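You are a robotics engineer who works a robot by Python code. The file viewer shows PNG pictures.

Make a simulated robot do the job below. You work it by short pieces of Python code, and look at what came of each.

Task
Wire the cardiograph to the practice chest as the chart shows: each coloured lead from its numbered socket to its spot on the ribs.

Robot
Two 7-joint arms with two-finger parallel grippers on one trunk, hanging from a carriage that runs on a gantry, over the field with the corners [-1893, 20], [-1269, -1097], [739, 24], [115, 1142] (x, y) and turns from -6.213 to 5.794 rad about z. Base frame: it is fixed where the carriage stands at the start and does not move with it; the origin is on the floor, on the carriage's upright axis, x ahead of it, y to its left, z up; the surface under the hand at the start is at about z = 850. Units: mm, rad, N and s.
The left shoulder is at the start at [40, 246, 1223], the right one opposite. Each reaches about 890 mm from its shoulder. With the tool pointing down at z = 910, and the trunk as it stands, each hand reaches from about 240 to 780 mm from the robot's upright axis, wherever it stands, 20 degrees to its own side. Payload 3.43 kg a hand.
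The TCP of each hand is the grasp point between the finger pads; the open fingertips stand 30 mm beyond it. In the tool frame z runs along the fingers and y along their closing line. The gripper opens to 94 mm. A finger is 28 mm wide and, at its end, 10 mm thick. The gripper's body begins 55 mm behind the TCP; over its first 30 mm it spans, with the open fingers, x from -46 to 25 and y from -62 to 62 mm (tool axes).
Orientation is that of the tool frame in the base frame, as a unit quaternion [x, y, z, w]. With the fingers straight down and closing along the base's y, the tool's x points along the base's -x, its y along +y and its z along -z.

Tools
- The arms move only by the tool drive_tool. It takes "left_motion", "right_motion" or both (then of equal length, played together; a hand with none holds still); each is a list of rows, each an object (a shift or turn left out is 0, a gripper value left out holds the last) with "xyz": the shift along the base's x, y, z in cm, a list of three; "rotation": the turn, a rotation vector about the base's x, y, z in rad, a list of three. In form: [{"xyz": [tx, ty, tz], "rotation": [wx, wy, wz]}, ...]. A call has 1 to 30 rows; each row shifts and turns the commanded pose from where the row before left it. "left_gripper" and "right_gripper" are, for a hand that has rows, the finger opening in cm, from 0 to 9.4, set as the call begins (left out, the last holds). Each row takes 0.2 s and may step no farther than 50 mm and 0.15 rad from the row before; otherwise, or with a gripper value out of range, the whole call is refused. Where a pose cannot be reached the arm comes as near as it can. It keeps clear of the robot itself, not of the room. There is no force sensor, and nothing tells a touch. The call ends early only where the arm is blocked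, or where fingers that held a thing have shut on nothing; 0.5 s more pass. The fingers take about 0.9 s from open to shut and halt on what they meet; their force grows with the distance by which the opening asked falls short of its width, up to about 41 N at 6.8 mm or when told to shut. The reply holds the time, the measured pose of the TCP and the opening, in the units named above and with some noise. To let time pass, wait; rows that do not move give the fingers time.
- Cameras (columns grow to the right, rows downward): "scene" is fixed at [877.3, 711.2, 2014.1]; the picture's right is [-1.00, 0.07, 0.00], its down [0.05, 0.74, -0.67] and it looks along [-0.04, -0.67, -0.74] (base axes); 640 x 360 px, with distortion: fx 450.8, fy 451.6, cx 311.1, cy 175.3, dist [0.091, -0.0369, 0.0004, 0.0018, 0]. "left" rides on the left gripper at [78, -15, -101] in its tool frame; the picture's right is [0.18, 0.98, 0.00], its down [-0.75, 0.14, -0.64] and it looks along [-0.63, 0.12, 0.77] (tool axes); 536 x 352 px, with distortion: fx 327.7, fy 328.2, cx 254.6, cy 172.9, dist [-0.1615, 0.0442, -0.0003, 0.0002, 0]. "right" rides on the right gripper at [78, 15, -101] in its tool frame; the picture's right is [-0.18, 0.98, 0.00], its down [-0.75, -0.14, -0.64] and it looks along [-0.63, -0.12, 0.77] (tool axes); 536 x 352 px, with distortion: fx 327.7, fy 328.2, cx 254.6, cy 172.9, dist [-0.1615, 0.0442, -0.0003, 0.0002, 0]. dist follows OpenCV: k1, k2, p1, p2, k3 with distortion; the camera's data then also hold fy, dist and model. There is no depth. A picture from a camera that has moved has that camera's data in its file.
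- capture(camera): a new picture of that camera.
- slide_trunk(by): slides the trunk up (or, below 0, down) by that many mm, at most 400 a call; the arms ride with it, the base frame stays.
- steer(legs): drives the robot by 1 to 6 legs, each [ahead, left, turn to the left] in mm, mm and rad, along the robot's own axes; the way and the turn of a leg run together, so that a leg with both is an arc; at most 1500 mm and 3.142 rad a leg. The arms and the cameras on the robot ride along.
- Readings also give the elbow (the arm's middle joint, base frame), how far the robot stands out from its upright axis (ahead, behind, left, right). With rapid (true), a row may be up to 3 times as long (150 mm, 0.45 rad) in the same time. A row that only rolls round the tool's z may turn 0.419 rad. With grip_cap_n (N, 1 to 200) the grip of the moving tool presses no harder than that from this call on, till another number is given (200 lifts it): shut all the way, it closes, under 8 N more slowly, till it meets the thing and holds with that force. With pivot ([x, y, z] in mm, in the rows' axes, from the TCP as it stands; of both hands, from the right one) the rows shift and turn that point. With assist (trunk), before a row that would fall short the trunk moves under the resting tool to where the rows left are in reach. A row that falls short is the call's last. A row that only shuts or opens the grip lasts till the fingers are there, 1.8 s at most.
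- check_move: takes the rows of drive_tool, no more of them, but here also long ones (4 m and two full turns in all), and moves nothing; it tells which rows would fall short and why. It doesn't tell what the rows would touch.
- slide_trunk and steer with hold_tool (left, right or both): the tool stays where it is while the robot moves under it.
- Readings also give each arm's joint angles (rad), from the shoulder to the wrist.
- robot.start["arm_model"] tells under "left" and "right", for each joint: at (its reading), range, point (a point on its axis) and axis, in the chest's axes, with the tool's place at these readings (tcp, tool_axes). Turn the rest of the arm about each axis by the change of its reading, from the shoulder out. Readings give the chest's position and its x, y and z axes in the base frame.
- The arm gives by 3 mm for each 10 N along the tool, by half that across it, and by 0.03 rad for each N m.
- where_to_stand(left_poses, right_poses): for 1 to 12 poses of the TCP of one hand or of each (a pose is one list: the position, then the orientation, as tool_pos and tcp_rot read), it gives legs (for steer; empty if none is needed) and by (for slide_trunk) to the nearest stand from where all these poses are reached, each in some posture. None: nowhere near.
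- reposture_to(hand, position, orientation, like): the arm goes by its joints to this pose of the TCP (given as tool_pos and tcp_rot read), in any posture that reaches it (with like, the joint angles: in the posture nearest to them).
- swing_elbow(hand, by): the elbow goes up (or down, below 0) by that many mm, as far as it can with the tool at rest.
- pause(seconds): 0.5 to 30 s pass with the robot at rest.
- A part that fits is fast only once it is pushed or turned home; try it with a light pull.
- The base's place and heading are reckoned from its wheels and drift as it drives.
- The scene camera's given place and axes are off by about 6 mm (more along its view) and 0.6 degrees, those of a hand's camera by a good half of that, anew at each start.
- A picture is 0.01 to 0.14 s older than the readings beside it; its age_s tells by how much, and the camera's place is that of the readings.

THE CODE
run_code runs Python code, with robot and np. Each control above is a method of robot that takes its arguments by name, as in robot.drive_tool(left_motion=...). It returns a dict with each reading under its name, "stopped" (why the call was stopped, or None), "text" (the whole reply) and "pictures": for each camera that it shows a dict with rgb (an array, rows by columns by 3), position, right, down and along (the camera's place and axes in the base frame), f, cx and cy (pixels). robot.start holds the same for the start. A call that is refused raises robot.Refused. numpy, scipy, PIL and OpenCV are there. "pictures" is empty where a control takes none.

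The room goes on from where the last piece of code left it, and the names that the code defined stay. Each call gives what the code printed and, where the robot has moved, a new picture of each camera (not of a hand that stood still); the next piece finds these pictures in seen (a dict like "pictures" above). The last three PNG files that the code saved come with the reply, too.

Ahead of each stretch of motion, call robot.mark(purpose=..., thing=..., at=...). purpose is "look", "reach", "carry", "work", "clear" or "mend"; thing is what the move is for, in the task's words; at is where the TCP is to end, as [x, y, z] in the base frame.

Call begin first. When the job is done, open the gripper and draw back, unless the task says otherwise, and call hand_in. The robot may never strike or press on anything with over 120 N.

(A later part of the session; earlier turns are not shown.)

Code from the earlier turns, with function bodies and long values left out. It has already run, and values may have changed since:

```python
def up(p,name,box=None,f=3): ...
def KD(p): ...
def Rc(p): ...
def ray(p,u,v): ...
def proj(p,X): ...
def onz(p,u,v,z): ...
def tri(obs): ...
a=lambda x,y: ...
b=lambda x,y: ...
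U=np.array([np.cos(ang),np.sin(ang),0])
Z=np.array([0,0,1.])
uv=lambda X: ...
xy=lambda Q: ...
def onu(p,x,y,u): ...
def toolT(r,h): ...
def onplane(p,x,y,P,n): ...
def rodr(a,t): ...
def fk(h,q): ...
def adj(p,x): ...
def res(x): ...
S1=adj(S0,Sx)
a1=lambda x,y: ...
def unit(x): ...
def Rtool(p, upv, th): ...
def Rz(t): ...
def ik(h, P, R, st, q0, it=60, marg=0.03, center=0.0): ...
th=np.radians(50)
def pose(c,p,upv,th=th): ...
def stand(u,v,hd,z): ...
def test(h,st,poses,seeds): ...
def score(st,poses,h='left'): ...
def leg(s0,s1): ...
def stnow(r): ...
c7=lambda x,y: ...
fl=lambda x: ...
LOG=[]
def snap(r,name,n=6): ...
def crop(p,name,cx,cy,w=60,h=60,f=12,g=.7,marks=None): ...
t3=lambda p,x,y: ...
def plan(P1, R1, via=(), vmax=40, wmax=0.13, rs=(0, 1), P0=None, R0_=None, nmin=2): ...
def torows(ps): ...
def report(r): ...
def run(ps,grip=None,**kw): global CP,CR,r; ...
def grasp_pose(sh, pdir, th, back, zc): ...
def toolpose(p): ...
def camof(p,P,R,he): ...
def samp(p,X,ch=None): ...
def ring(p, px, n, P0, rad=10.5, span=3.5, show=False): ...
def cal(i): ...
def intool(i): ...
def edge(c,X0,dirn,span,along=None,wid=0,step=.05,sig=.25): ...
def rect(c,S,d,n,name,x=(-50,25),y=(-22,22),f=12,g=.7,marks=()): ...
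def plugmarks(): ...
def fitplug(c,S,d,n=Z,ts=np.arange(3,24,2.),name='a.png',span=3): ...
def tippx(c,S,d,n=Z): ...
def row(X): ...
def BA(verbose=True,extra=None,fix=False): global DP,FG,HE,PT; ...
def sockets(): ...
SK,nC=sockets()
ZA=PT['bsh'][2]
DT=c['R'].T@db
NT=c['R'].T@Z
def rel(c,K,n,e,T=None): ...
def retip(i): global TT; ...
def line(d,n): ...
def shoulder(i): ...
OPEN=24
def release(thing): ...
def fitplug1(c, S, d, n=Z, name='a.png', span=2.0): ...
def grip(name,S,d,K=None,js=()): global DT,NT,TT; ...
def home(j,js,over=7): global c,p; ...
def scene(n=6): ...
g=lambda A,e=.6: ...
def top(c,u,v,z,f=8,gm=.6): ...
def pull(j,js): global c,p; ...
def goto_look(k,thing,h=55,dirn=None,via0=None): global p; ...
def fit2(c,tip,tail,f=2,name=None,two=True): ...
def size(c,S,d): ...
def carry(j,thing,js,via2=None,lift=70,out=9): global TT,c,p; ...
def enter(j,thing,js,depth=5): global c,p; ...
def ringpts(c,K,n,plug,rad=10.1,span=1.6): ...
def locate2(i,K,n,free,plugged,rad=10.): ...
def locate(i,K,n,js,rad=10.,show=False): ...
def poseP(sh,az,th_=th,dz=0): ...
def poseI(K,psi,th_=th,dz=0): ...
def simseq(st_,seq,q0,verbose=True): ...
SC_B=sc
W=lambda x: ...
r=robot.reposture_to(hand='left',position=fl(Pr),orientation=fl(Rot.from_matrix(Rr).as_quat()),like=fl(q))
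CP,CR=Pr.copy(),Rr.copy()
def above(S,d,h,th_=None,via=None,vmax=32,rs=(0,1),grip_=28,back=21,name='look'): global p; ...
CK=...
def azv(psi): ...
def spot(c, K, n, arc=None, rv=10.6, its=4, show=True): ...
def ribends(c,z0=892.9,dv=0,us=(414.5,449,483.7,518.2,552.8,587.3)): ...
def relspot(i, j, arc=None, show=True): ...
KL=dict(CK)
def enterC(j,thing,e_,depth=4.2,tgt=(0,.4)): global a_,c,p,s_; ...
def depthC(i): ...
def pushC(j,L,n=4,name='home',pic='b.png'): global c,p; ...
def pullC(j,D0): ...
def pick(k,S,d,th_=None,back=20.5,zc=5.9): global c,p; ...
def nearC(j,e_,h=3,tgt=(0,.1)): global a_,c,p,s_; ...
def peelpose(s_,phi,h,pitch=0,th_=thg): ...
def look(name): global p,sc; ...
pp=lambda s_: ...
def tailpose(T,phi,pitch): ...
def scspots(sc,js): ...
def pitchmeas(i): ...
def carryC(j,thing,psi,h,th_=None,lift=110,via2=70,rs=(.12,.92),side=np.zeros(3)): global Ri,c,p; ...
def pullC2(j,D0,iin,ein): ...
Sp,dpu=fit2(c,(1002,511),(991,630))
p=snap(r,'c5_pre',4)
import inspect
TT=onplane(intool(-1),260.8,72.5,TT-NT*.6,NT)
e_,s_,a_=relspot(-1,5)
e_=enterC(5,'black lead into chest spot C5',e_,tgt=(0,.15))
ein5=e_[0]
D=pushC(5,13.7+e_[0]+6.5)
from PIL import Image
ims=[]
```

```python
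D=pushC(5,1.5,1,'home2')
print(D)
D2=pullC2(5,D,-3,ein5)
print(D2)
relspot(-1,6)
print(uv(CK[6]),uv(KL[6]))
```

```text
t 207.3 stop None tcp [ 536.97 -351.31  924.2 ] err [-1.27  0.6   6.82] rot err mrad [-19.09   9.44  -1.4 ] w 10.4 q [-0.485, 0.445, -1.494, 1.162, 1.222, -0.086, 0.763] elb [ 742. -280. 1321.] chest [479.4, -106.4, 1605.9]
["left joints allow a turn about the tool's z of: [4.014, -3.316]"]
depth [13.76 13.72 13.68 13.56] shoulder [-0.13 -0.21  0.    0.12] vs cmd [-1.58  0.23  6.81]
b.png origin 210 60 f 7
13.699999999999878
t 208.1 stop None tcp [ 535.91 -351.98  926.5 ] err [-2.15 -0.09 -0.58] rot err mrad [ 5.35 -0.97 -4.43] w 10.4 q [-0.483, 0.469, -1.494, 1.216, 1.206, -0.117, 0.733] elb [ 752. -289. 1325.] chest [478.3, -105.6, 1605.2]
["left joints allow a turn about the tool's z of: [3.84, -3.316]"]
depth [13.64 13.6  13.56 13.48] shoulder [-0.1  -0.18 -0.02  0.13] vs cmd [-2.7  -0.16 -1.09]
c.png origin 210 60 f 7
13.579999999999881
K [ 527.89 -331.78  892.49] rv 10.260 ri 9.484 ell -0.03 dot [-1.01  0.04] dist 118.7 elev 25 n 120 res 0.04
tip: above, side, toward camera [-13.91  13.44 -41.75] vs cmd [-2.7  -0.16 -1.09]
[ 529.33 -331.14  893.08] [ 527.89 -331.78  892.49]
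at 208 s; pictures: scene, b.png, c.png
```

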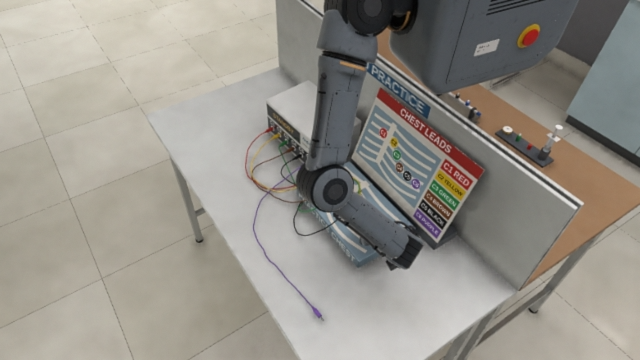

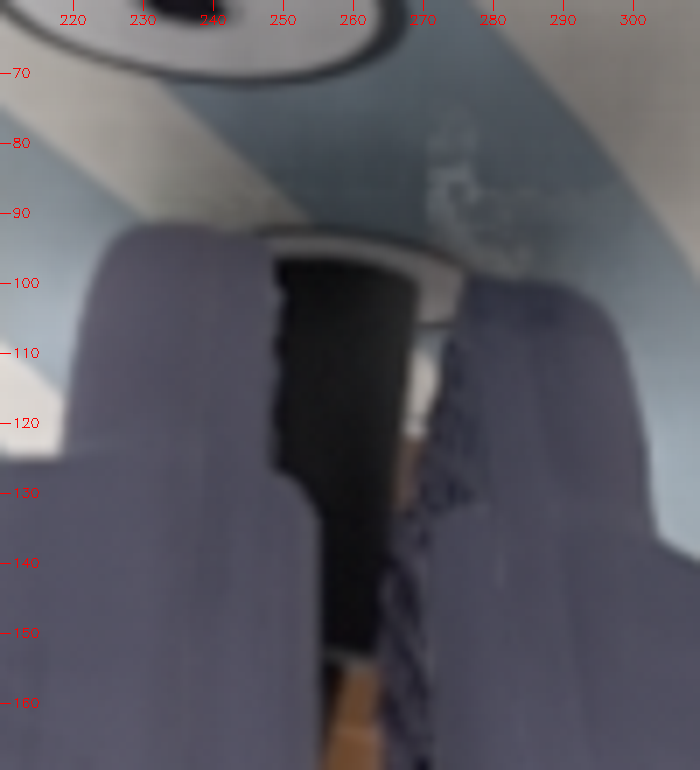

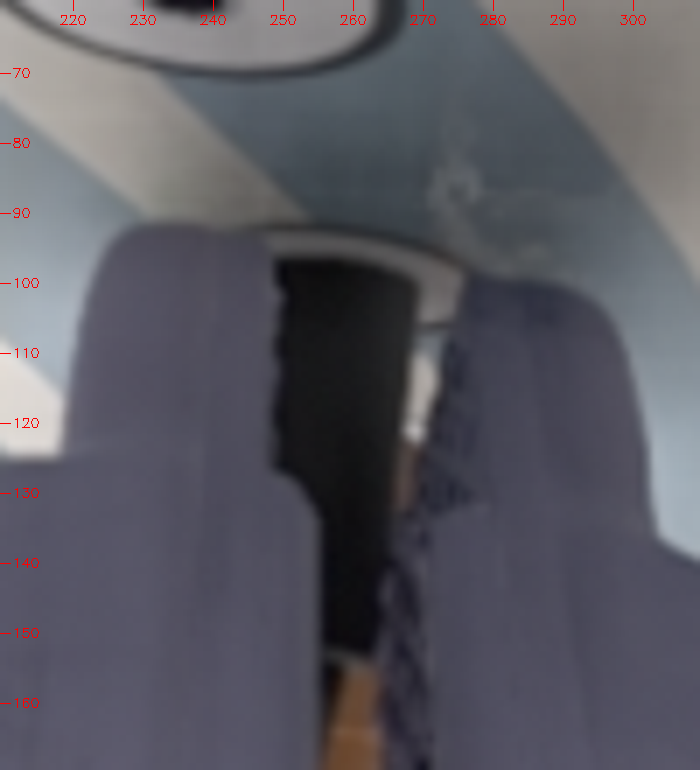

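```python
CK[6]=(CK[6]+KL[6])/2;KL[6]=CK[6].copy()
release('black lead in chest spot C5')
Pg,Rg=grasp_pose(Sp,dpu,th,21,ZA-5.4)
robot.mark(purpose='reach',thing='purple lead, chest-end plug',at=fl(Pg))
above(Sp,dpu,32,via=lambda P1:[CP+a_*85+Z*55,P1+Z*85],rs=(.15,.95))
c=cal(-1)
try:
    S,d=fitplug(c,Sp,dpu,name=None);print(uv(S),uv(d),size(c,S,d))
except Exception as ex: print(ex)
```

```text
t 208.9 stop None tcp [ 535.86 -352.06  926.7 ] err [-2.2  -0.18 -0.38] rot err mrad [ 3.34 -0.94 -2.54] w 24.3 q [-0.483, 0.469, -1.494, 1.216, 1.204, -0.119, 0.733] elb [ 752. -289. 1325.] chest [478.4, -105.5, 1605.5]
["left joints allow a turn about the tool's z of: [3.84, -3.316]"]
t 212.8 stop None tcp [ 784.06 -267.3   911.9 ] err [-2.23  0.17 -1.73] rot err mrad [-1.3   2.84 -1.76] w 28.6 q [-0.105, 0.864, -1.253, 1.1, -1.019, -0.112, 1.782] elb [ 840. -435. 1364.] chest [478.9, -106.8, 1604.2]
["left joints allow a turn about the tool's z of: [5.411, -1.396]"]
S [ 784.27 -231.74  857.02] d [-0.071, 0.997, 0.0] width 11.79 n 11 sh [-0.04 -0.01  0.07  0.01] tip 13.9
[ 784.27 -231.74  857.02] [-0.07  1.    0.  ] 39.49
at 213 s; pictures: scene, left, a.png
```

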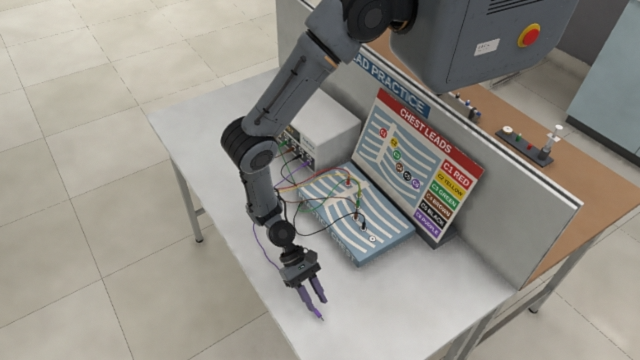

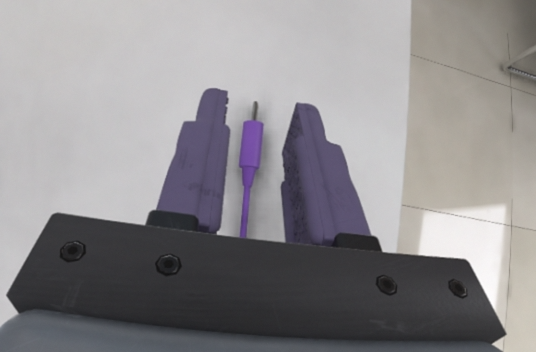

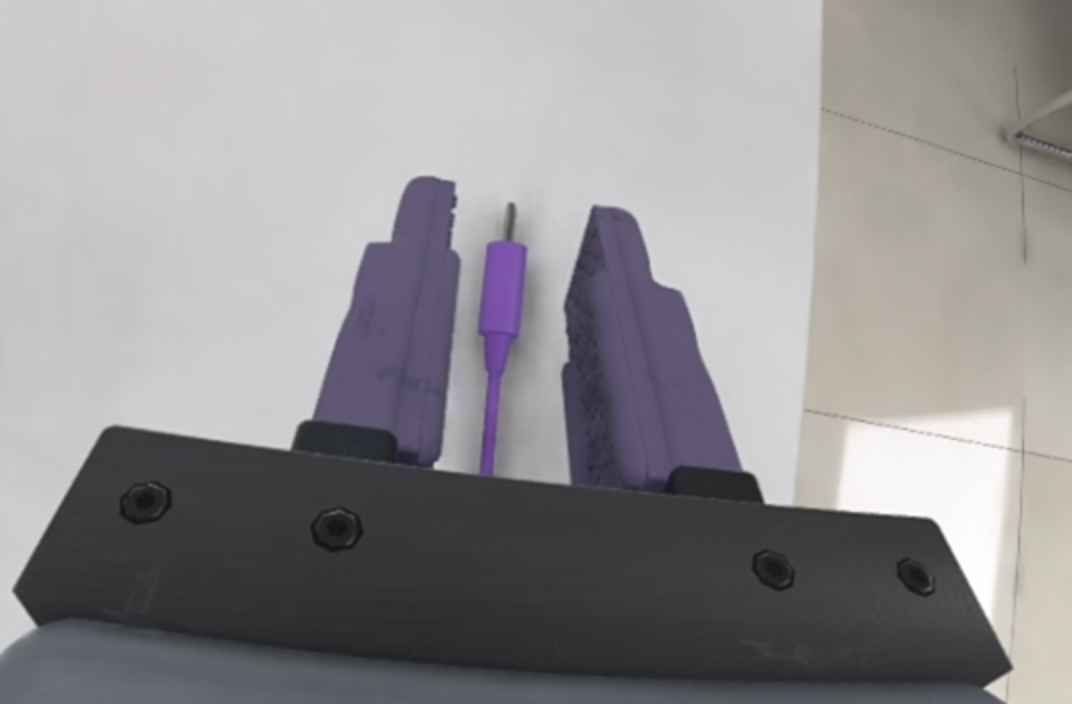

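```python
pick('purpleR',S,d)
print(TT,DT,NT)
up(p,'a.png',None,2)
```

```text
t 213.9 stop None tcp [ 783.91 -266.75  880.3 ] err [-2.81 -0.62 -0.83] rot err mrad [ 0.11  1.02 -2.47] w 28.6 q [-0.063, 0.737, -1.281, 0.857, -1.005, -0.051, 1.691] elb [ 805. -433. 1335.] chest [478.9, -106.8, 1604.2]
["left joints allow a turn about the tool's z of: [5.411, -5.76]"]
S [ 784.21 -231.72  857.02] d [-0.068, 0.998, 0.0] width 11.82 n 11 sh [-0.03 -0.09  0.04  0.03] tip 13.86
size 39.39 [-2.55 -0.54 -1.05]
t 214.8 stop None tcp [ 784.23 -266.59  880.3 ] err [-2.49 -0.45 -0.83] rot err mrad [ 0.11  1.02 -2.47] w 9.6 q [-0.065, 0.737, -1.281, 0.857, -1.005, -0.051, 1.691] elb [ 805. -433. 1335.] chest [479.0, -106.8, 1604.2]
["left joints allow a turn about the tool's z of: [5.411, -5.76]"]
tip px [260.68  75.48] TT [13.64 -0.14 52.09] ahead of / above low corner 34.69 6.96
b.png origin 208 60 f 5
[13.64 -0.14 52.09] [0.64 0.   0.77] [ 0.77 -0.   -0.64]
at 215 s; pictures: scene, left, b.png, a.png
```

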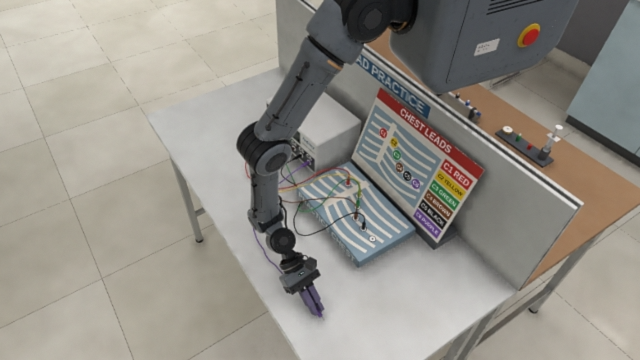

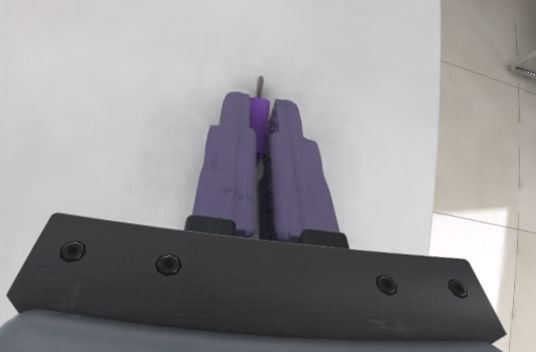

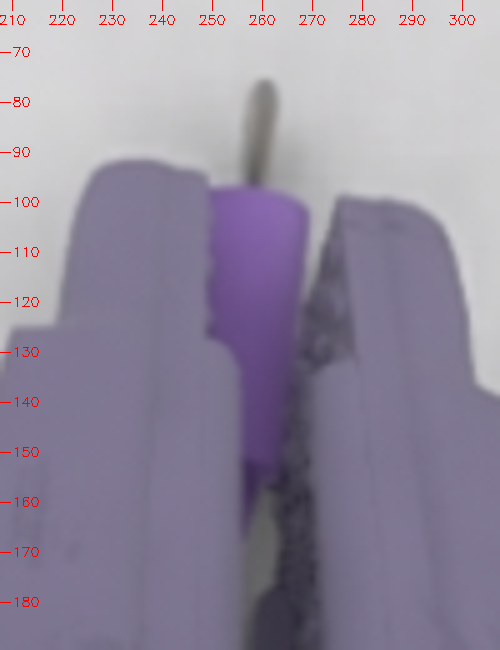

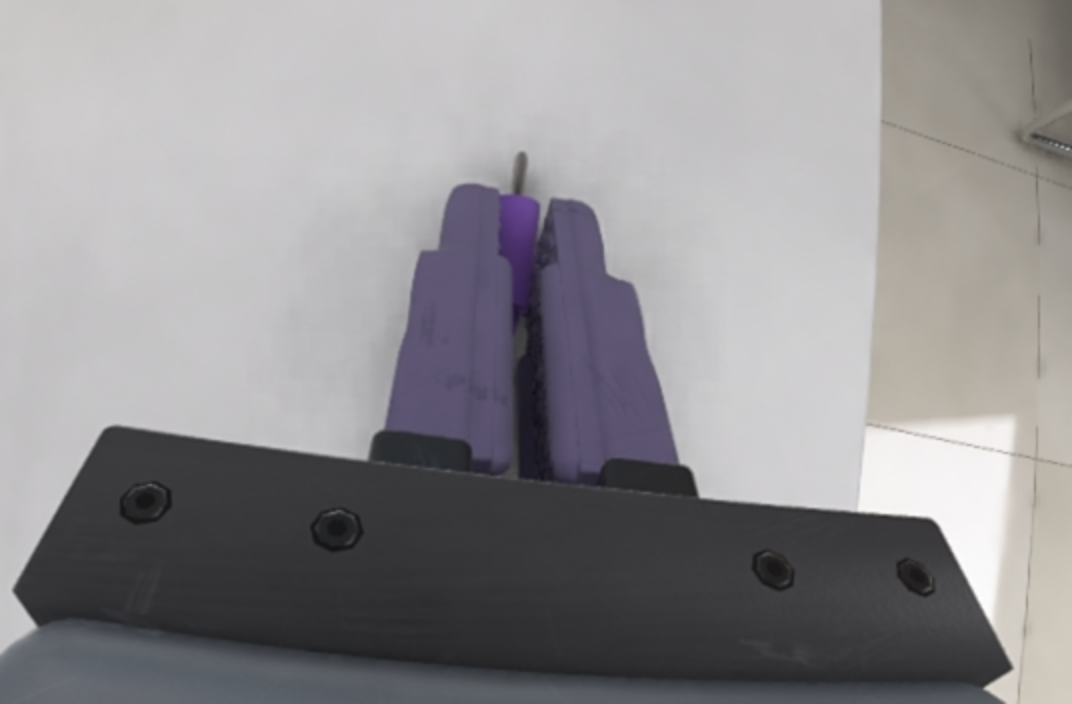

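```python
carryC(6,'purple lead to chest spot C6',18,9,lift=115,via2=70,rs=(.12,.85))
e_,s_,a_=relspot(-1,6)
print('shoulder',shoulder(-1))
crop(p,'b.png',260,110,110,140,6,marks=proj(c,[KL[6],c['P']+c['R']@TT]))
```

```text
tip path [[782.0, -218.0, 873.0], [752.0, -225.0, 917.0], [719.0, -239.0, 929.0], [690.0, -254.0, 932.0], [661.0, -271.0, 934.0], [630.0, -289.0, 935.0], [597.0, -307.0, 936.0], [552.0, -327.0, 931.0], [530.0, -331.0, 902.0]]
t 218.8 stop None tcp [ 534.74 -309.75  949.1 ] err [-1.28 -0.67 -1.44] rot err mrad [ 4.03 -1.42  2.6 ] w 10.0 q [-0.564, 0.497, -1.491, 1.333, 1.216, -0.164, 0.644] elb [ 762. -266. 1342.] chest [479.0, -106.8, 1604.4]
["left joints allow a turn about the tool's z of: [3.665, -3.142]"]
K [ 528.67 -331.9   892.62] rv 10.260 ri 9.490 ell -0.01 dot [-0.82  0.06] dist 168.0 elev 30 n 120 res 0.04
tip: above, side, toward camera [ 7.76 -0.53 -0.78] vs cmd [-1.92 -1.65 -1.32]
shoulder [ 0.01 -0.06  1.3   0.25]
b.png origin 205 40 f 6
at 219 s; pictures: scene, left, a.png, b.png
```

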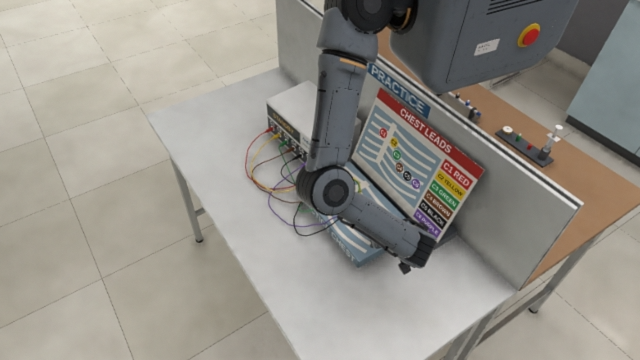

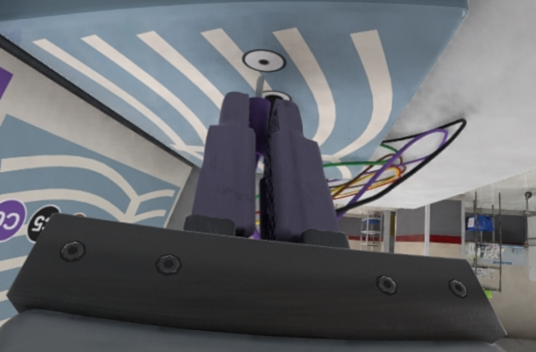

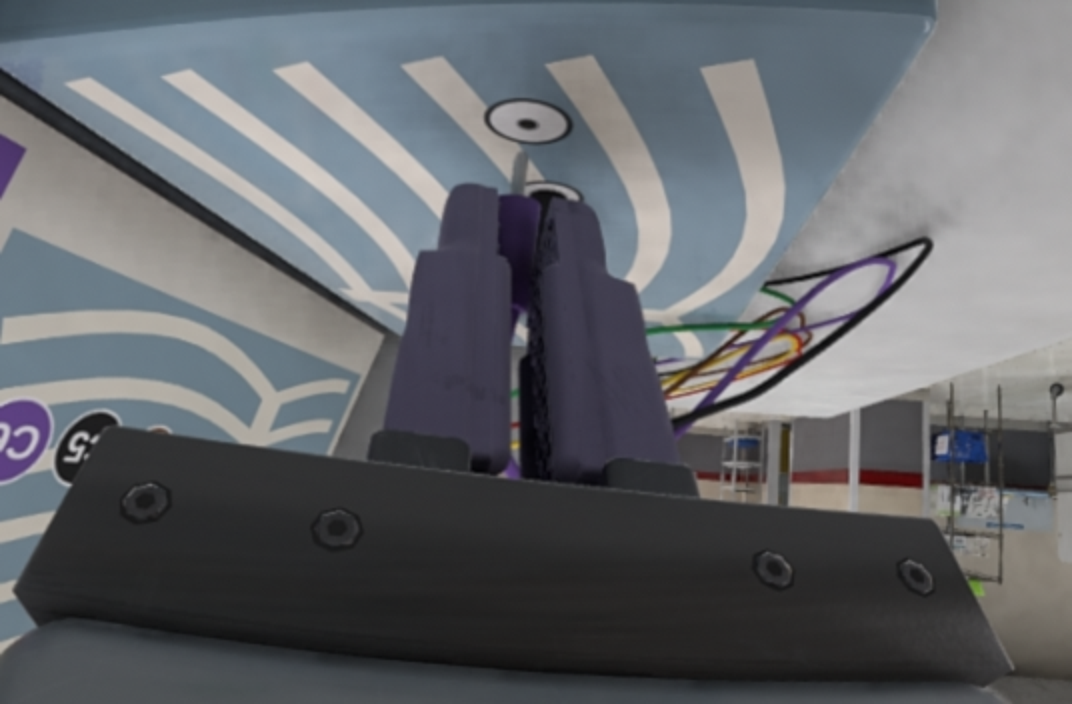

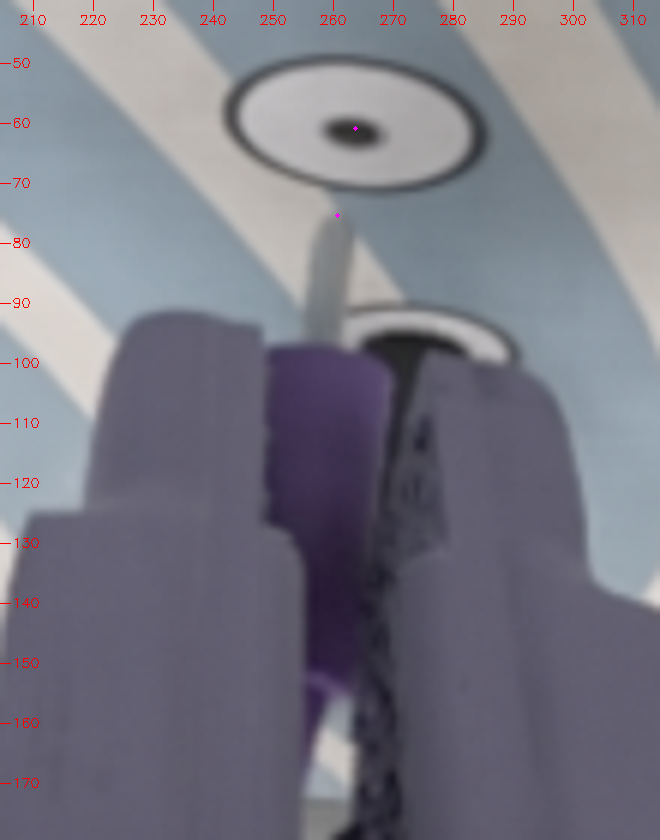

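```python
e_=nearC(6,e_,h=4)
if abs(e_[1])<1.3 and abs(e_[2])<1.3:
    e_=enterC(6,'purple lead into chest spot C6',e_,tgt=(0,.15))
else:
    crop(p,'a.png',260,100,120,130,6,marks=proj(c,[KL[6]]))
```

```text
t 219.7 stop None tcp [ 534.58 -310.46  945.3 ] err [-2.28 -2.05 -1.49] rot err mrad [ 3.66 -2.31 -0.05] w 10.0 q [-0.564, 0.49, -1.485, 1.314, 1.211, -0.159, 0.654] elb [ 761. -268. 1340.] chest [478.9, -106.8, 1604.4]
["left joints allow a turn about the tool's z of: [3.84, -3.316]"]
K [ 528.5  -332.59  891.8 ] rv 10.260 ri 9.481 ell 0.10 dot [-0.84  0.04] dist 167.7 elev 29 n 99 res 0.05
tip: above, side, toward camera [ 4.72 -0.51  0.62] vs cmd [-2.39 -1.71 -1.43]
t 220.7 stop None tcp [ 534.91 -310.07  938.6 ] err [-2.46 -1.04  0.71] rot err mrad [ 1.23 -1.24 -0.17] w 10.0 q [-0.559, 0.475, -1.477, 1.274, 1.197, -0.147, 0.675] elb [ 754. -264. 1337.] chest [479.0, -106.8, 1604.4]
["left joints allow a turn about the tool's z of: [3.84, -3.316]"]
K [ 528.82 -332.01  893.36] rv 10.260 ri 9.484 ell 0.05 dot [-0.8  -0.36] dist 163.4 elev 26 n 93 res 0.04
tip: above, side, toward camera [-3.39 -0.07  0.05] vs cmd [-2.14 -1.05  0.88]
shoulder [ 0.01 -0.07 -0.01 -0.02]
a.png origin 210 55 f 7
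at 221 s; pictures: scene, left, a.png
```

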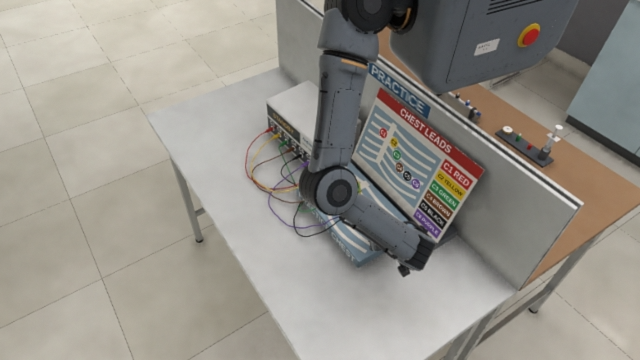

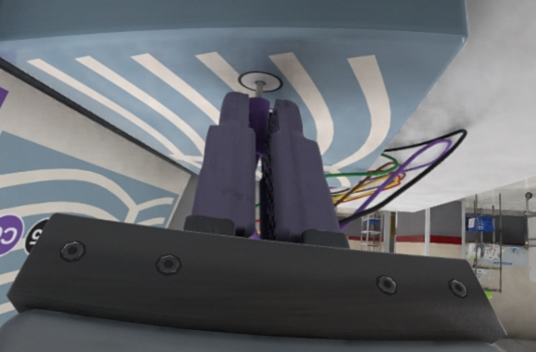

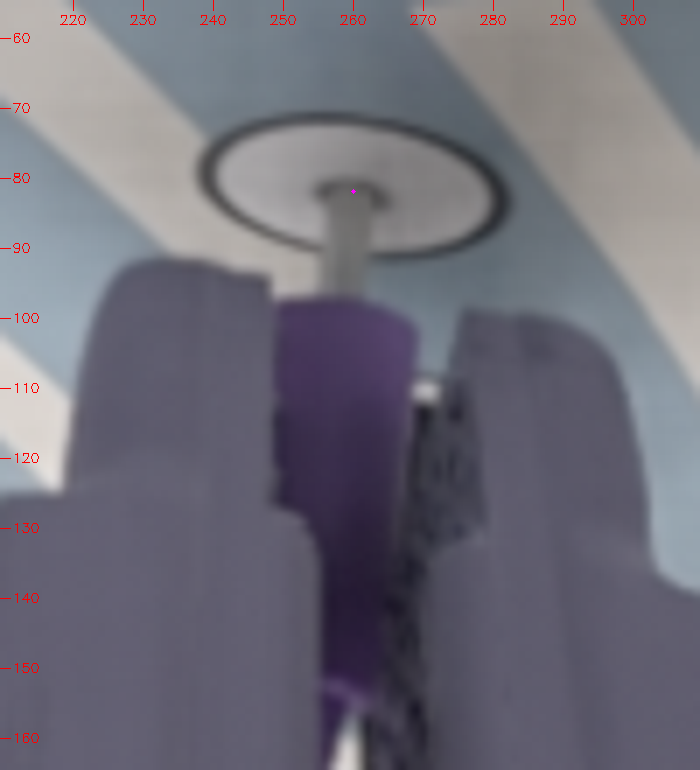

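```python
ein6=e_[0]
D=pushC(6,13.7+e_[0]+7.5)
print(D)
if D>13.5:
    D2=pullC2(6,D,-2,ein6);print(D2)
```

```text
t 221.8 stop None tcp [ 537.54 -308.22  924.5 ] err [-0.14  0.85  4.42] rot err mrad [-12.31   3.73   1.73] w 10.0 q [-0.555, 0.436, -1.461, 1.187, 1.185, -0.112, 0.721] elb [ 741. -264. 1332.] chest [479.3, -106.6, 1604.7]
["left joints allow a turn about the tool's z of: [4.014, -3.316]"]
depth [13.96 13.8  13.76 13.72] shoulder [-0.1  -0.13 -0.06  0.02] vs cmd [-1.61  0.22  4.52]
b.png origin 210 60 f 7
13.779999999999877
t 222.6 stop None tcp [ 535.28 -310.63  927.7 ] err [-2.23 -1.58 -2.  ] rot err mrad [ 8.11 -3.33 -1.8 ] w 10.0 q [-0.557, 0.456, -1.461, 1.234, 1.175, -0.14, 0.695] elb [ 752. -266. 1336.] chest [478.9, -106.8, 1604.1]
["left joints allow a turn about the tool's z of: [3.84, -3.316]"]
depth [13.88 13.84 13.84 13.8 ] shoulder [-0.04 -0.12 -0.15 -0.13] vs cmd [-2.71 -1.22 -2.09]
c.png origin 210 60 f 7
13.839999999999876
at 223 s; pictures: scene, left, b.png, c.png
```

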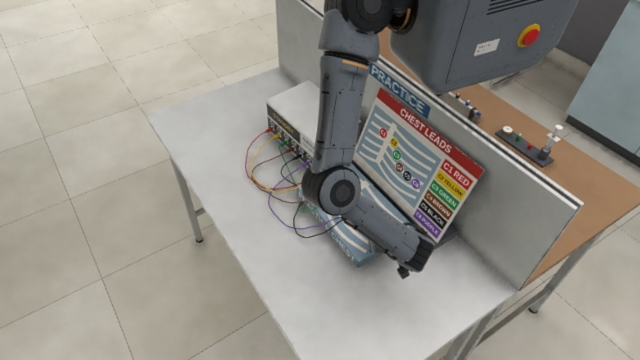

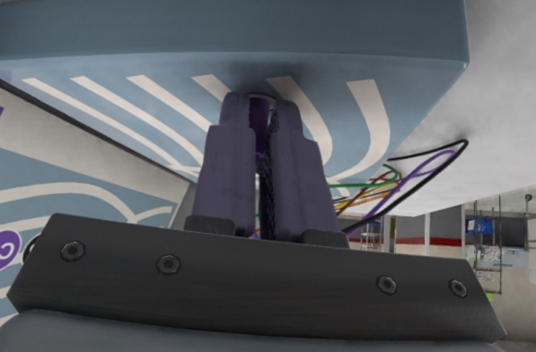

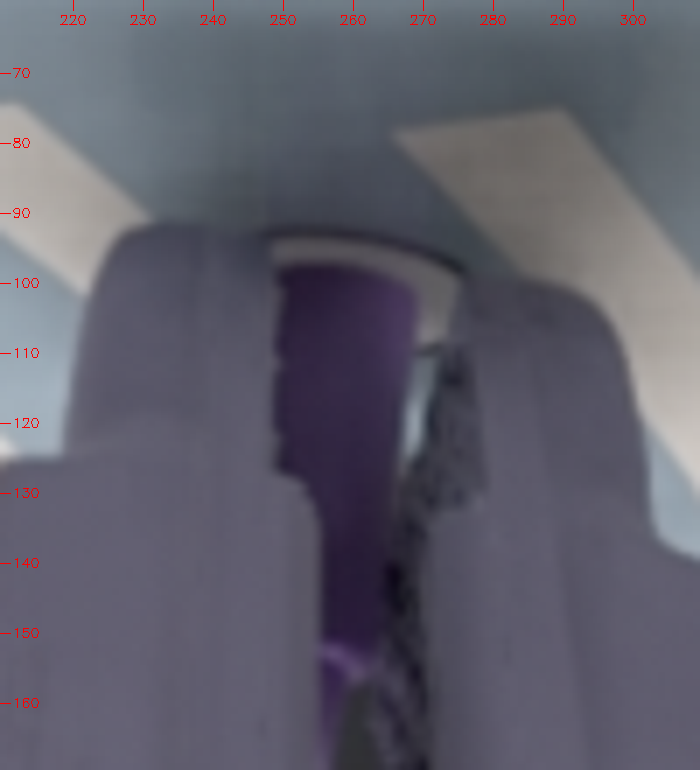

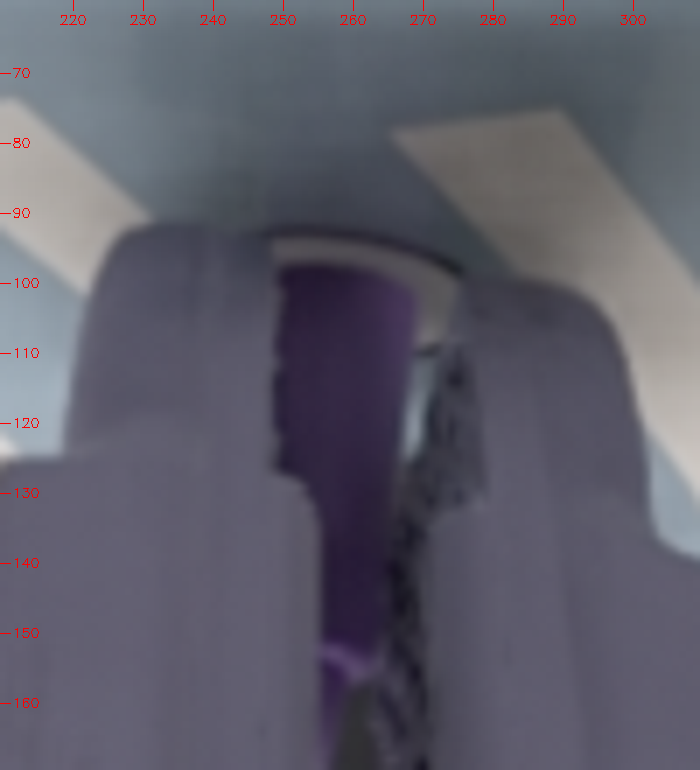

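```python
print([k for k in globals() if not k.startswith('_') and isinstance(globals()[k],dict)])
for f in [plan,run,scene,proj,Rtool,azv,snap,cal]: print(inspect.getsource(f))
print(uv(np.array([877.3,711.2,2014.1])))
print({j:uv(CK[j]).round(1).tolist() for j in CK})
print([(i,l['name']) for i,l in enumerate(LOG)])
```

```text
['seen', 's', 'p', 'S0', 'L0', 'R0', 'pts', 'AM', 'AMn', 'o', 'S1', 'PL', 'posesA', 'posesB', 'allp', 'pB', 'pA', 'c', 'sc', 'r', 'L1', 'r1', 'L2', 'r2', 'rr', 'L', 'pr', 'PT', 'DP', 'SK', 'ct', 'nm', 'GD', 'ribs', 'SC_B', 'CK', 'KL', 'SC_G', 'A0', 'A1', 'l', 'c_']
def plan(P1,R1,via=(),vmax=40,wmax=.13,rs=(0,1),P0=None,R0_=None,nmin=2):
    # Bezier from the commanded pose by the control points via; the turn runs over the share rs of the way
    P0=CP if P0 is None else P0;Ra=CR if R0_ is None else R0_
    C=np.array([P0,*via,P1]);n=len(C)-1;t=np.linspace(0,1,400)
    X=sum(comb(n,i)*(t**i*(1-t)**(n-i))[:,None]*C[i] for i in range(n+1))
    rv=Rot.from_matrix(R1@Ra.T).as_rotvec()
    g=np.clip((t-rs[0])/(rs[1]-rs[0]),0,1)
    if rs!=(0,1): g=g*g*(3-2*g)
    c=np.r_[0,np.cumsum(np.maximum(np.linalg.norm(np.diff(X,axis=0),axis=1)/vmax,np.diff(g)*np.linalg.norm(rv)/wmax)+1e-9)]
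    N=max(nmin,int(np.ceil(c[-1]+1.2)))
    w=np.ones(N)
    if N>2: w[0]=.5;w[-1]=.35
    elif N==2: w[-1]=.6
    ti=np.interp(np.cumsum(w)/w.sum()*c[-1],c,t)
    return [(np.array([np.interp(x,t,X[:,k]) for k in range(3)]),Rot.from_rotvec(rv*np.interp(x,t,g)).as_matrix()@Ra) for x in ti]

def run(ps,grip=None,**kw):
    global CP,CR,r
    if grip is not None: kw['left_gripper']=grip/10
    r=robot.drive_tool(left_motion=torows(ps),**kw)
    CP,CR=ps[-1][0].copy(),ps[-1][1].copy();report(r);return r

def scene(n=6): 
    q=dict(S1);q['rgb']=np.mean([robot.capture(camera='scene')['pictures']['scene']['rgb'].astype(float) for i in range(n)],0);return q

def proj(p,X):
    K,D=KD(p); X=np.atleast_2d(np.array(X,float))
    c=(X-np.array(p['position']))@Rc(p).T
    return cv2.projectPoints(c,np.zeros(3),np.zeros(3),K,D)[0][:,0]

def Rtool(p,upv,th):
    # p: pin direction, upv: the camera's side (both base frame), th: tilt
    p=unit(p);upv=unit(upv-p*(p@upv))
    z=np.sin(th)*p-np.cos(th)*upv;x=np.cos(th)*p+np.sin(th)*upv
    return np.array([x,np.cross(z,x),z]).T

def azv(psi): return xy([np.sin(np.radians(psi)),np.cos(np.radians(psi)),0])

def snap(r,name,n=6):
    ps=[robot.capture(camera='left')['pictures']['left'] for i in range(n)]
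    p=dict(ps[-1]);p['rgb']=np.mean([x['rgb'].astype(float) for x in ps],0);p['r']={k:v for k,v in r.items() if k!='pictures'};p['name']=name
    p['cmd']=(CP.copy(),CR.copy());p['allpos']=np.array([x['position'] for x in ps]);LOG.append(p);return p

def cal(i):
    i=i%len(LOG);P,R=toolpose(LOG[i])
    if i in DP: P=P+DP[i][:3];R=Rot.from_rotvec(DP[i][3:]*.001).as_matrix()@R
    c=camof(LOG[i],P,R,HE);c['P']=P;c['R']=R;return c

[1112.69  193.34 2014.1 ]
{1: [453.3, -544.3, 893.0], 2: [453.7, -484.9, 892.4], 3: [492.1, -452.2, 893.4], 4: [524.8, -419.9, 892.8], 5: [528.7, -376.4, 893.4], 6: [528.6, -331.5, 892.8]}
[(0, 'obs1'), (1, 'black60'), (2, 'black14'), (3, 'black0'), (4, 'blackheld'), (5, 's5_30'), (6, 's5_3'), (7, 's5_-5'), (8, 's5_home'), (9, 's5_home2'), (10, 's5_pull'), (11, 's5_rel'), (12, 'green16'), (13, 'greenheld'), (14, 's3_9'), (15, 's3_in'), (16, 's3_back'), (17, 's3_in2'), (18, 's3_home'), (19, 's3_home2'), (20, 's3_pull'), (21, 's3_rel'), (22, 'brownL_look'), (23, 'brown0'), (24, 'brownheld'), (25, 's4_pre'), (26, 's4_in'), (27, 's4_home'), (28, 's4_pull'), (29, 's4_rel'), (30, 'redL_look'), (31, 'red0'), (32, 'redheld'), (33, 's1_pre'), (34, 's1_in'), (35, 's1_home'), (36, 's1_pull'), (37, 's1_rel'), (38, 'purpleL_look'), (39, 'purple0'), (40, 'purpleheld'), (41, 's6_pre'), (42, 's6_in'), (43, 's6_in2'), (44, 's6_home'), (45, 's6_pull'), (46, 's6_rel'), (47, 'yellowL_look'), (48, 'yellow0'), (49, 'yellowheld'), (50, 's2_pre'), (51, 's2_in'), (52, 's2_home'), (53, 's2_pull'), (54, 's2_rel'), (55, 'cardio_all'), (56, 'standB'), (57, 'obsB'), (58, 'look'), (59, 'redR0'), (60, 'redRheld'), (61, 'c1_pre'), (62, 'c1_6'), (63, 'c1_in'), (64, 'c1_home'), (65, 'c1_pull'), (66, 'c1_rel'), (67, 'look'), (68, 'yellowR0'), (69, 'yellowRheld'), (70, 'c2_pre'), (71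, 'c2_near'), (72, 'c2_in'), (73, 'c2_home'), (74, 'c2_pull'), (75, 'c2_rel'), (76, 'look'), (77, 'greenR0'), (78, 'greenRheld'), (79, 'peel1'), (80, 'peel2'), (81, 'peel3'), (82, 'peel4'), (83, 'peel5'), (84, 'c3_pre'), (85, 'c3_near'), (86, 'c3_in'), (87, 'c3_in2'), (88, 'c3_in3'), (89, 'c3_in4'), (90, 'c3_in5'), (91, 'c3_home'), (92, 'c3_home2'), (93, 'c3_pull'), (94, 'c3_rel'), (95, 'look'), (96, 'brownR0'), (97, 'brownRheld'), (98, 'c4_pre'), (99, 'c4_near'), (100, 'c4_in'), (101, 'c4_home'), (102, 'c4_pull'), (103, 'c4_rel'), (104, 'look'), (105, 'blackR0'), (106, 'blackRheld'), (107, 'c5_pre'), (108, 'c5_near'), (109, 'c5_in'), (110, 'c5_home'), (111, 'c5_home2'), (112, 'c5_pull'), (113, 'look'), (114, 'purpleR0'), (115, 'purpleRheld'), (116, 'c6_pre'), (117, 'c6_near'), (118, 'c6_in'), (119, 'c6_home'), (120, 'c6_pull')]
at 223 s; pictures: none, as the robot has not moved
```

```python
print({j:uv(SK[j]).round(1).tolist() for j in SK})
for (u_,v_,z_,psi_,t_) in [(700,-330,1090,24,58),(740,-370,1080,34,58),(760,-420,1080,45,60)]:
    Pf=xy([u_,v_,z_]);Rf=Rtool(-Z,azv(psi_),np.radians(t_))
    cf=camof(LOG[-1],Pf,Rf,HE)
    print('cam',uv(cf['position']).round(),'chest',proj(cf,[CK[j] for j in range(1,7)]).round().tolist(),'cardio',proj(cf,[SK[j] for j in range(1,7)]).round().tolist(),np.linalg.norm(cf['position']-SK[3]).round())
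    print(' in scene',proj(S1,[Pf,Pf-Rf[:,2]*200]).round().tolist())
    ps=plan(Pf,Rf,via=[CP+a_*85+Z*55,CP+a_*110+Z*150+U*60],vmax=36,rs=(.2,1))
    print(len(ps),robot.check_move(left_motion=torows(ps))['text'][:200])
    print(np.array([uv(P+R[:,2]*30) for P,R in ps]).round().tolist())
print(proj(S1,[CK[1],CK[6],SK[1],SK[6]]).round().tolist())
```

```text
{1: [528.7, -921.8, 890.6], 2: [525.3, -877.8, 890.6], 3: [521.9, -833.7, 890.6], 4: [518.4, -789.7, 890.6], 5: [515.0, -745.6, 890.6], 6: [511.6, -701.6, 890.6]}
cam [ 733. -216. 1133.] chest [[139.0, 88.0], [114.0, 62.0], [124.0, 42.0], [132.0, 16.0], [110.0, -17.0], [77.0, -60.0]] cardio [[257.0, 174.0], [250.0, 167.0], [243.0, 160.0], [235.0, 152.0], [227.0, 143.0], [217.0, 133.0]] 697.0
 in scene [[328.0, 226.0], [340.0, 219.0]]
10 every row is in reach
[[537.0, -315.0, 916.0], [549.0, -292.0, 937.0], [564.0, -274.0, 961.0], [582.0, -262.0, 986.0], [604.0, -259.0, 1010.0], [627.0, -267.0, 1032.0], [650.0, -284.0, 1048.0], [670.0, -307.0, 1058.0], [688.0, -334.0, 1064.0], [694.0, -345.0, 1065.0]]
cam [ 793. -263. 1123.] chest [[137.0, 97.0], [106.0, 74.0], [107.0, 52.0], [106.0, 26.0], [75.0, -4.0], [32.0, -42.0]] cardio [[280.0, 176.0], [272.0, 170.0], [262.0, 163.0], [251.0, 155.0], [239.0, 146.0], [226.0, 136.0]] 673.0
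 in scene [[306.0, 224.0], [305.0, 218.0]]
11 every row is in reach
[[537.0, -314.0, 916.0], [549.0, -291.0, 938.0], [566.0, -274.0, 963.0], [587.0, -265.0, 988.0], [611.0, -266.0, 1010.0], [636.0, -277.0, 1028.0], [661.0, -296.0, 1041.0], [683.0, -319.0, 1048.0], [705.0, -345.0, 1053.0], [724.0, -373.0, 1054.0], [731.0, -383.0, 1055.0]]
cam [ 831. -327. 1128.] chest [[144.0, 107.0], [109.0, 85.0], [102.0, 63.0], [92.0, 35.0], [56.0, 9.0], [10.0, -22.0]] cardio [[311.0, 181.0], [300.0, 175.0], [288.0, 167.0], [274.0, 159.0], [259.0, 151.0], [242.0, 141.0]] 640.0
 in scene [[289.0, 214.0], [276.0, 202.0]]
12 every row is in reach
[[537.0, -314.0, 917.0], [550.0, -291.0, 939.0], [568.0, -274.0, 964.0], [590.0, -268.0, 989.0], [614.0, -274.0, 1011.0], [639.0, -289.0, 1027.0], [662.0, -310.0, 1038.0], [684.0, -335.0, 1045.0], [705.0, -362.0, 1050.0], [724.0, -391.0, 1053.0], [743.0, -420.0, 1054.0], [749.0, -431.0, 1054.0]]
[[350.0, 183.0], [372.0, 239.0], [272.0, 127.0], [309.0, 162.0]]
at 223 s; pictures: scene
```

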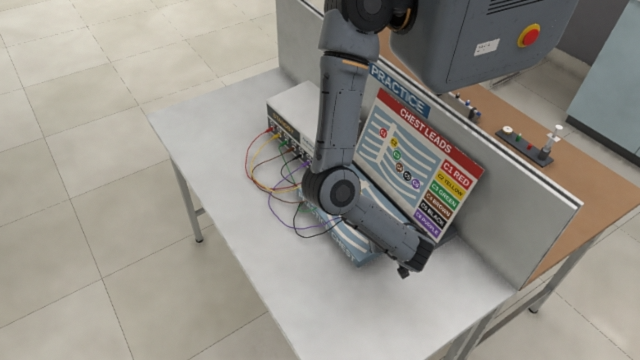

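```python
sc=scene(12)
def cr(q,box,f): 
    x0,y0,x1,y1=box;return np.array(Image.fromarray(np.uint8(np.clip(q['rgb'][y0:y1,x0:x1],0,255))).resize(((x1-x0)*f,(y1-y0)*f),Image.LANCZOS))
box=(240,110,320,190)
Image.fromarray(np.hstack([cr(SC_B,box,8),cr(sc,box,8)])).save('a.png')
SC_E=sc
```

```text
at 223 s; pictures: a.png
```

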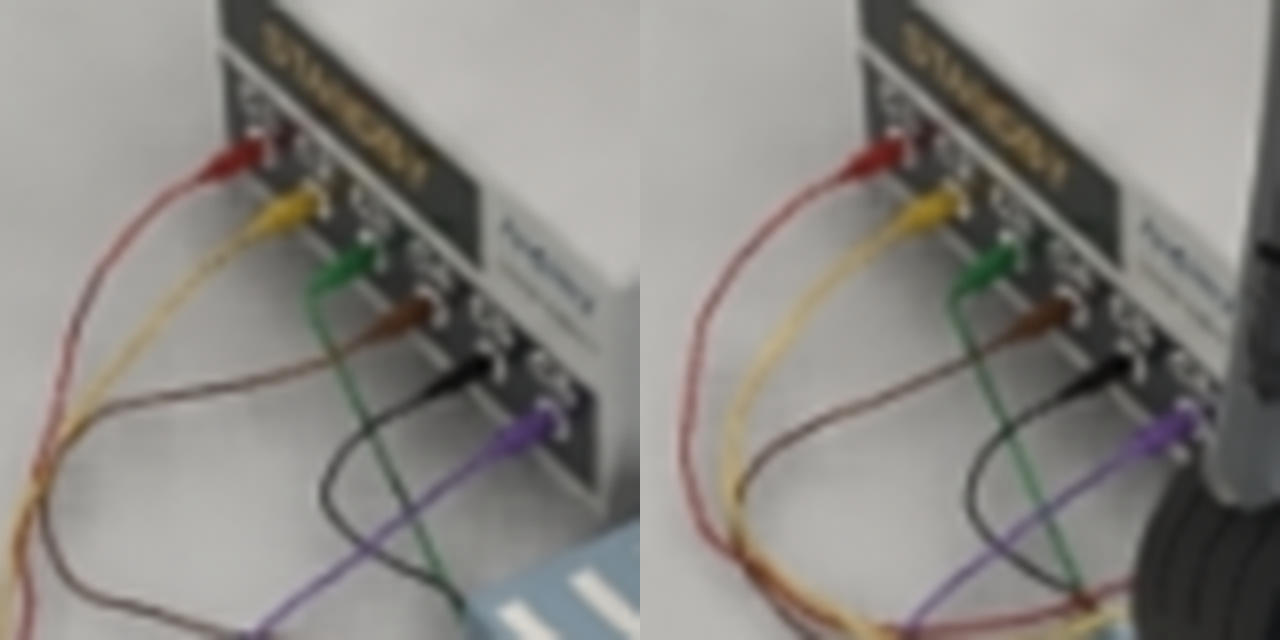

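```python
Pf=xy([650,-225,1050]);Rf=Rtool(-Z,azv(28),np.radians(64))
cf=camof(LOG[-1],Pf,Rf,HE)
print('chest',proj(cf,[CK[j] for j in range(1,7)]).round().tolist(),'cardio',proj(cf,[SK[j] for j in range(1,7)]).round().tolist())
ps=plan(Pf,Rf,via=[CP+a_*85+Z*55],vmax=34,rs=(.2,1))
t=robot.check_move(left_motion=torows(ps))['text'];assert 'every row is in reach' in t,t
robot.mark(purpose='clear',thing='purple lead in chest spot C6',at=fl(Pf))
run([(CP,CR)],OPEN)
run(ps,60)
p=snap(r,'final',10);up(p,'a.png',None,2)
sc=scene(12)
Image.fromarray(cr(sc,(235,90,495,280),4)).save('b.png')
```

```text
chest [[209.0, 172.0], [192.0, 155.0], [205.0, 141.0], [218.0, 125.0], [205.0, 105.0], [186.0, 78.0]] cardio [[300.0, 231.0], [296.0, 226.0], [290.0, 221.0], [284.0, 216.0], [278.0, 209.0], [270.0, 202.0]]
t 223.6 stop None tcp [ 535.88 -309.36  929.1 ] err [-1.63 -0.31 -0.6 ] rot err mrad [-0.08  0.25 -1.9 ] w 24.2 q [-0.559, 0.454, -1.463, 1.227, 1.18, -0.129, 0.7] elb [ 750. -266. 1334.] chest [479.0, -106.8, 1604.4]
["left joints allow a turn about the tool's z of: [3.84, -3.316]"]
t 225.4 stop None tcp [ 648.53 -225.53 1048.8 ] err [-1.47 -0.53 -1.2 ] rot err mrad [1.83 0.09 2.53] w 60.2 q [-0.773, 0.918, -1.555, 1.754, 1.203, -0.173, 0.504] elb [ 874. -291. 1439.] chest [477.8, -106.4, 1605.2]
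["left joints allow a turn about the tool's z of: [3.491, -2.618]"]
at 225 s; pictures: scene, left, a.png, b.png
```

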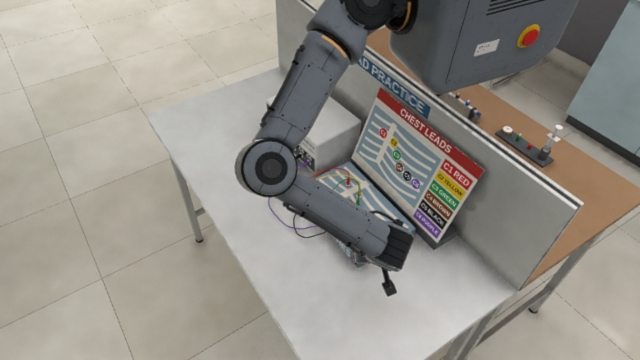

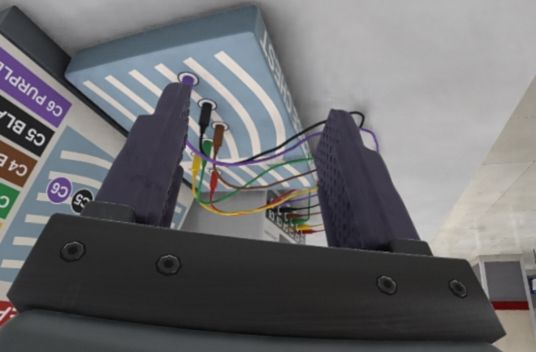

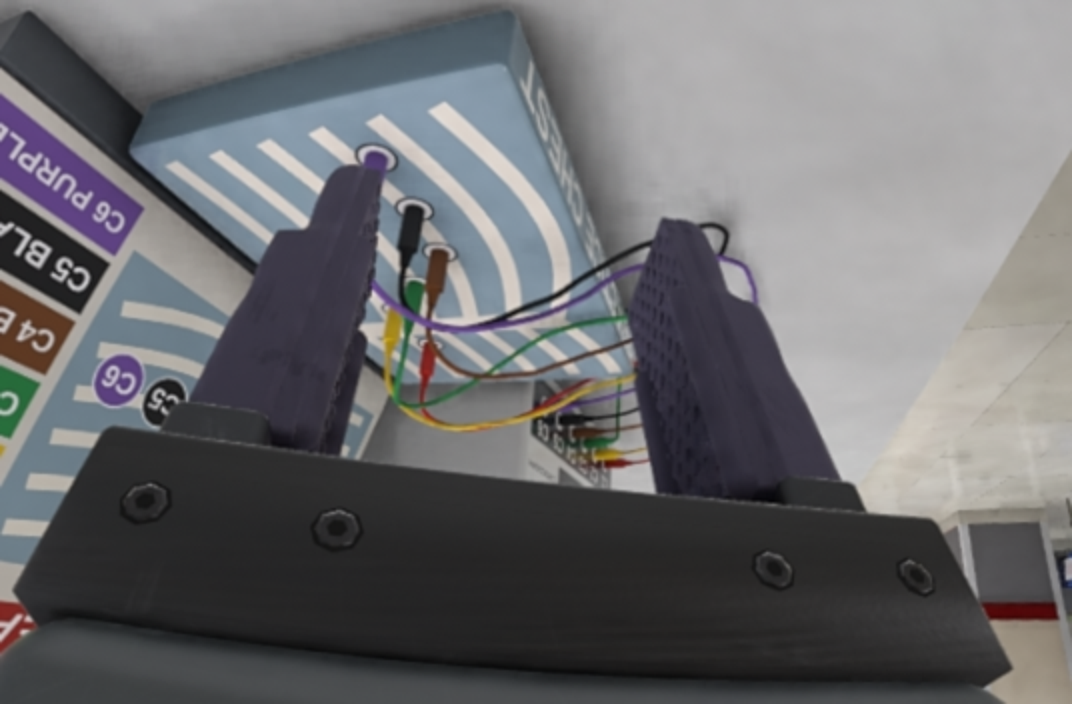

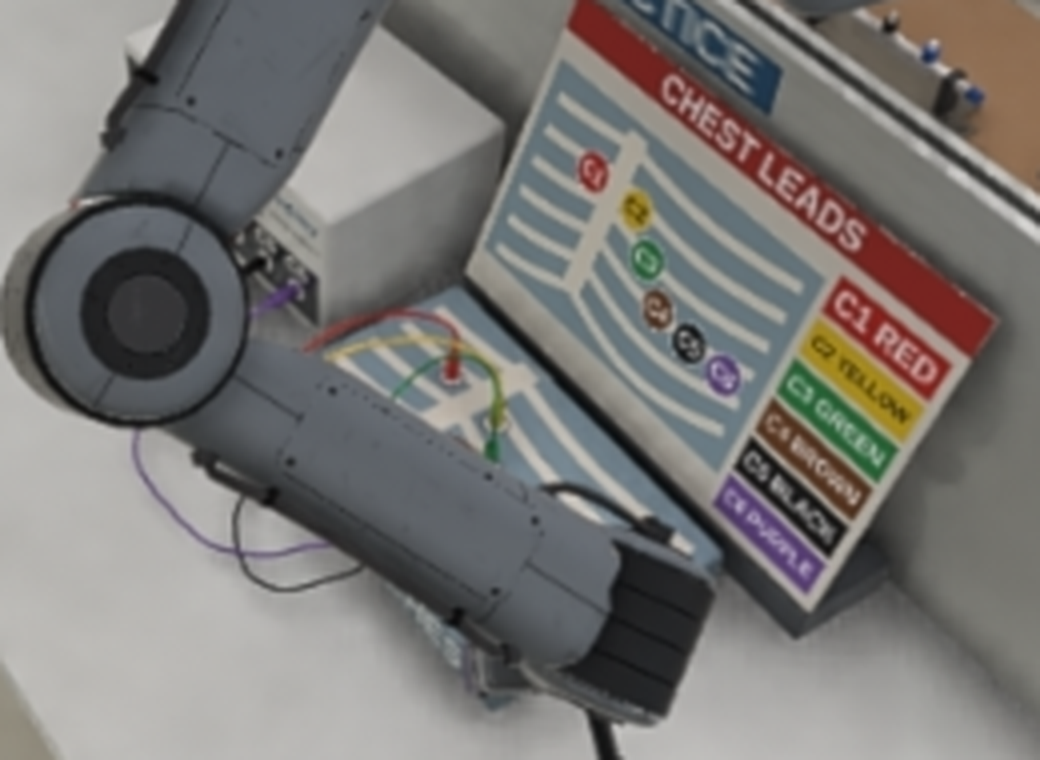

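```python
A=np.rot90(cr(p,(165,60,255,215),6),2);B=np.rot90(cr(p,(255,170,335,250),8),2)
H=max(A.shape[0],B.shape[0]);B=np.pad(B,((0,H-B.shape[0]),(0,0),(0,0)))
Image.fromarray(np.hstack([A,B])).save('a.png')
```

```text
at 225 s; pictures: a.png
```

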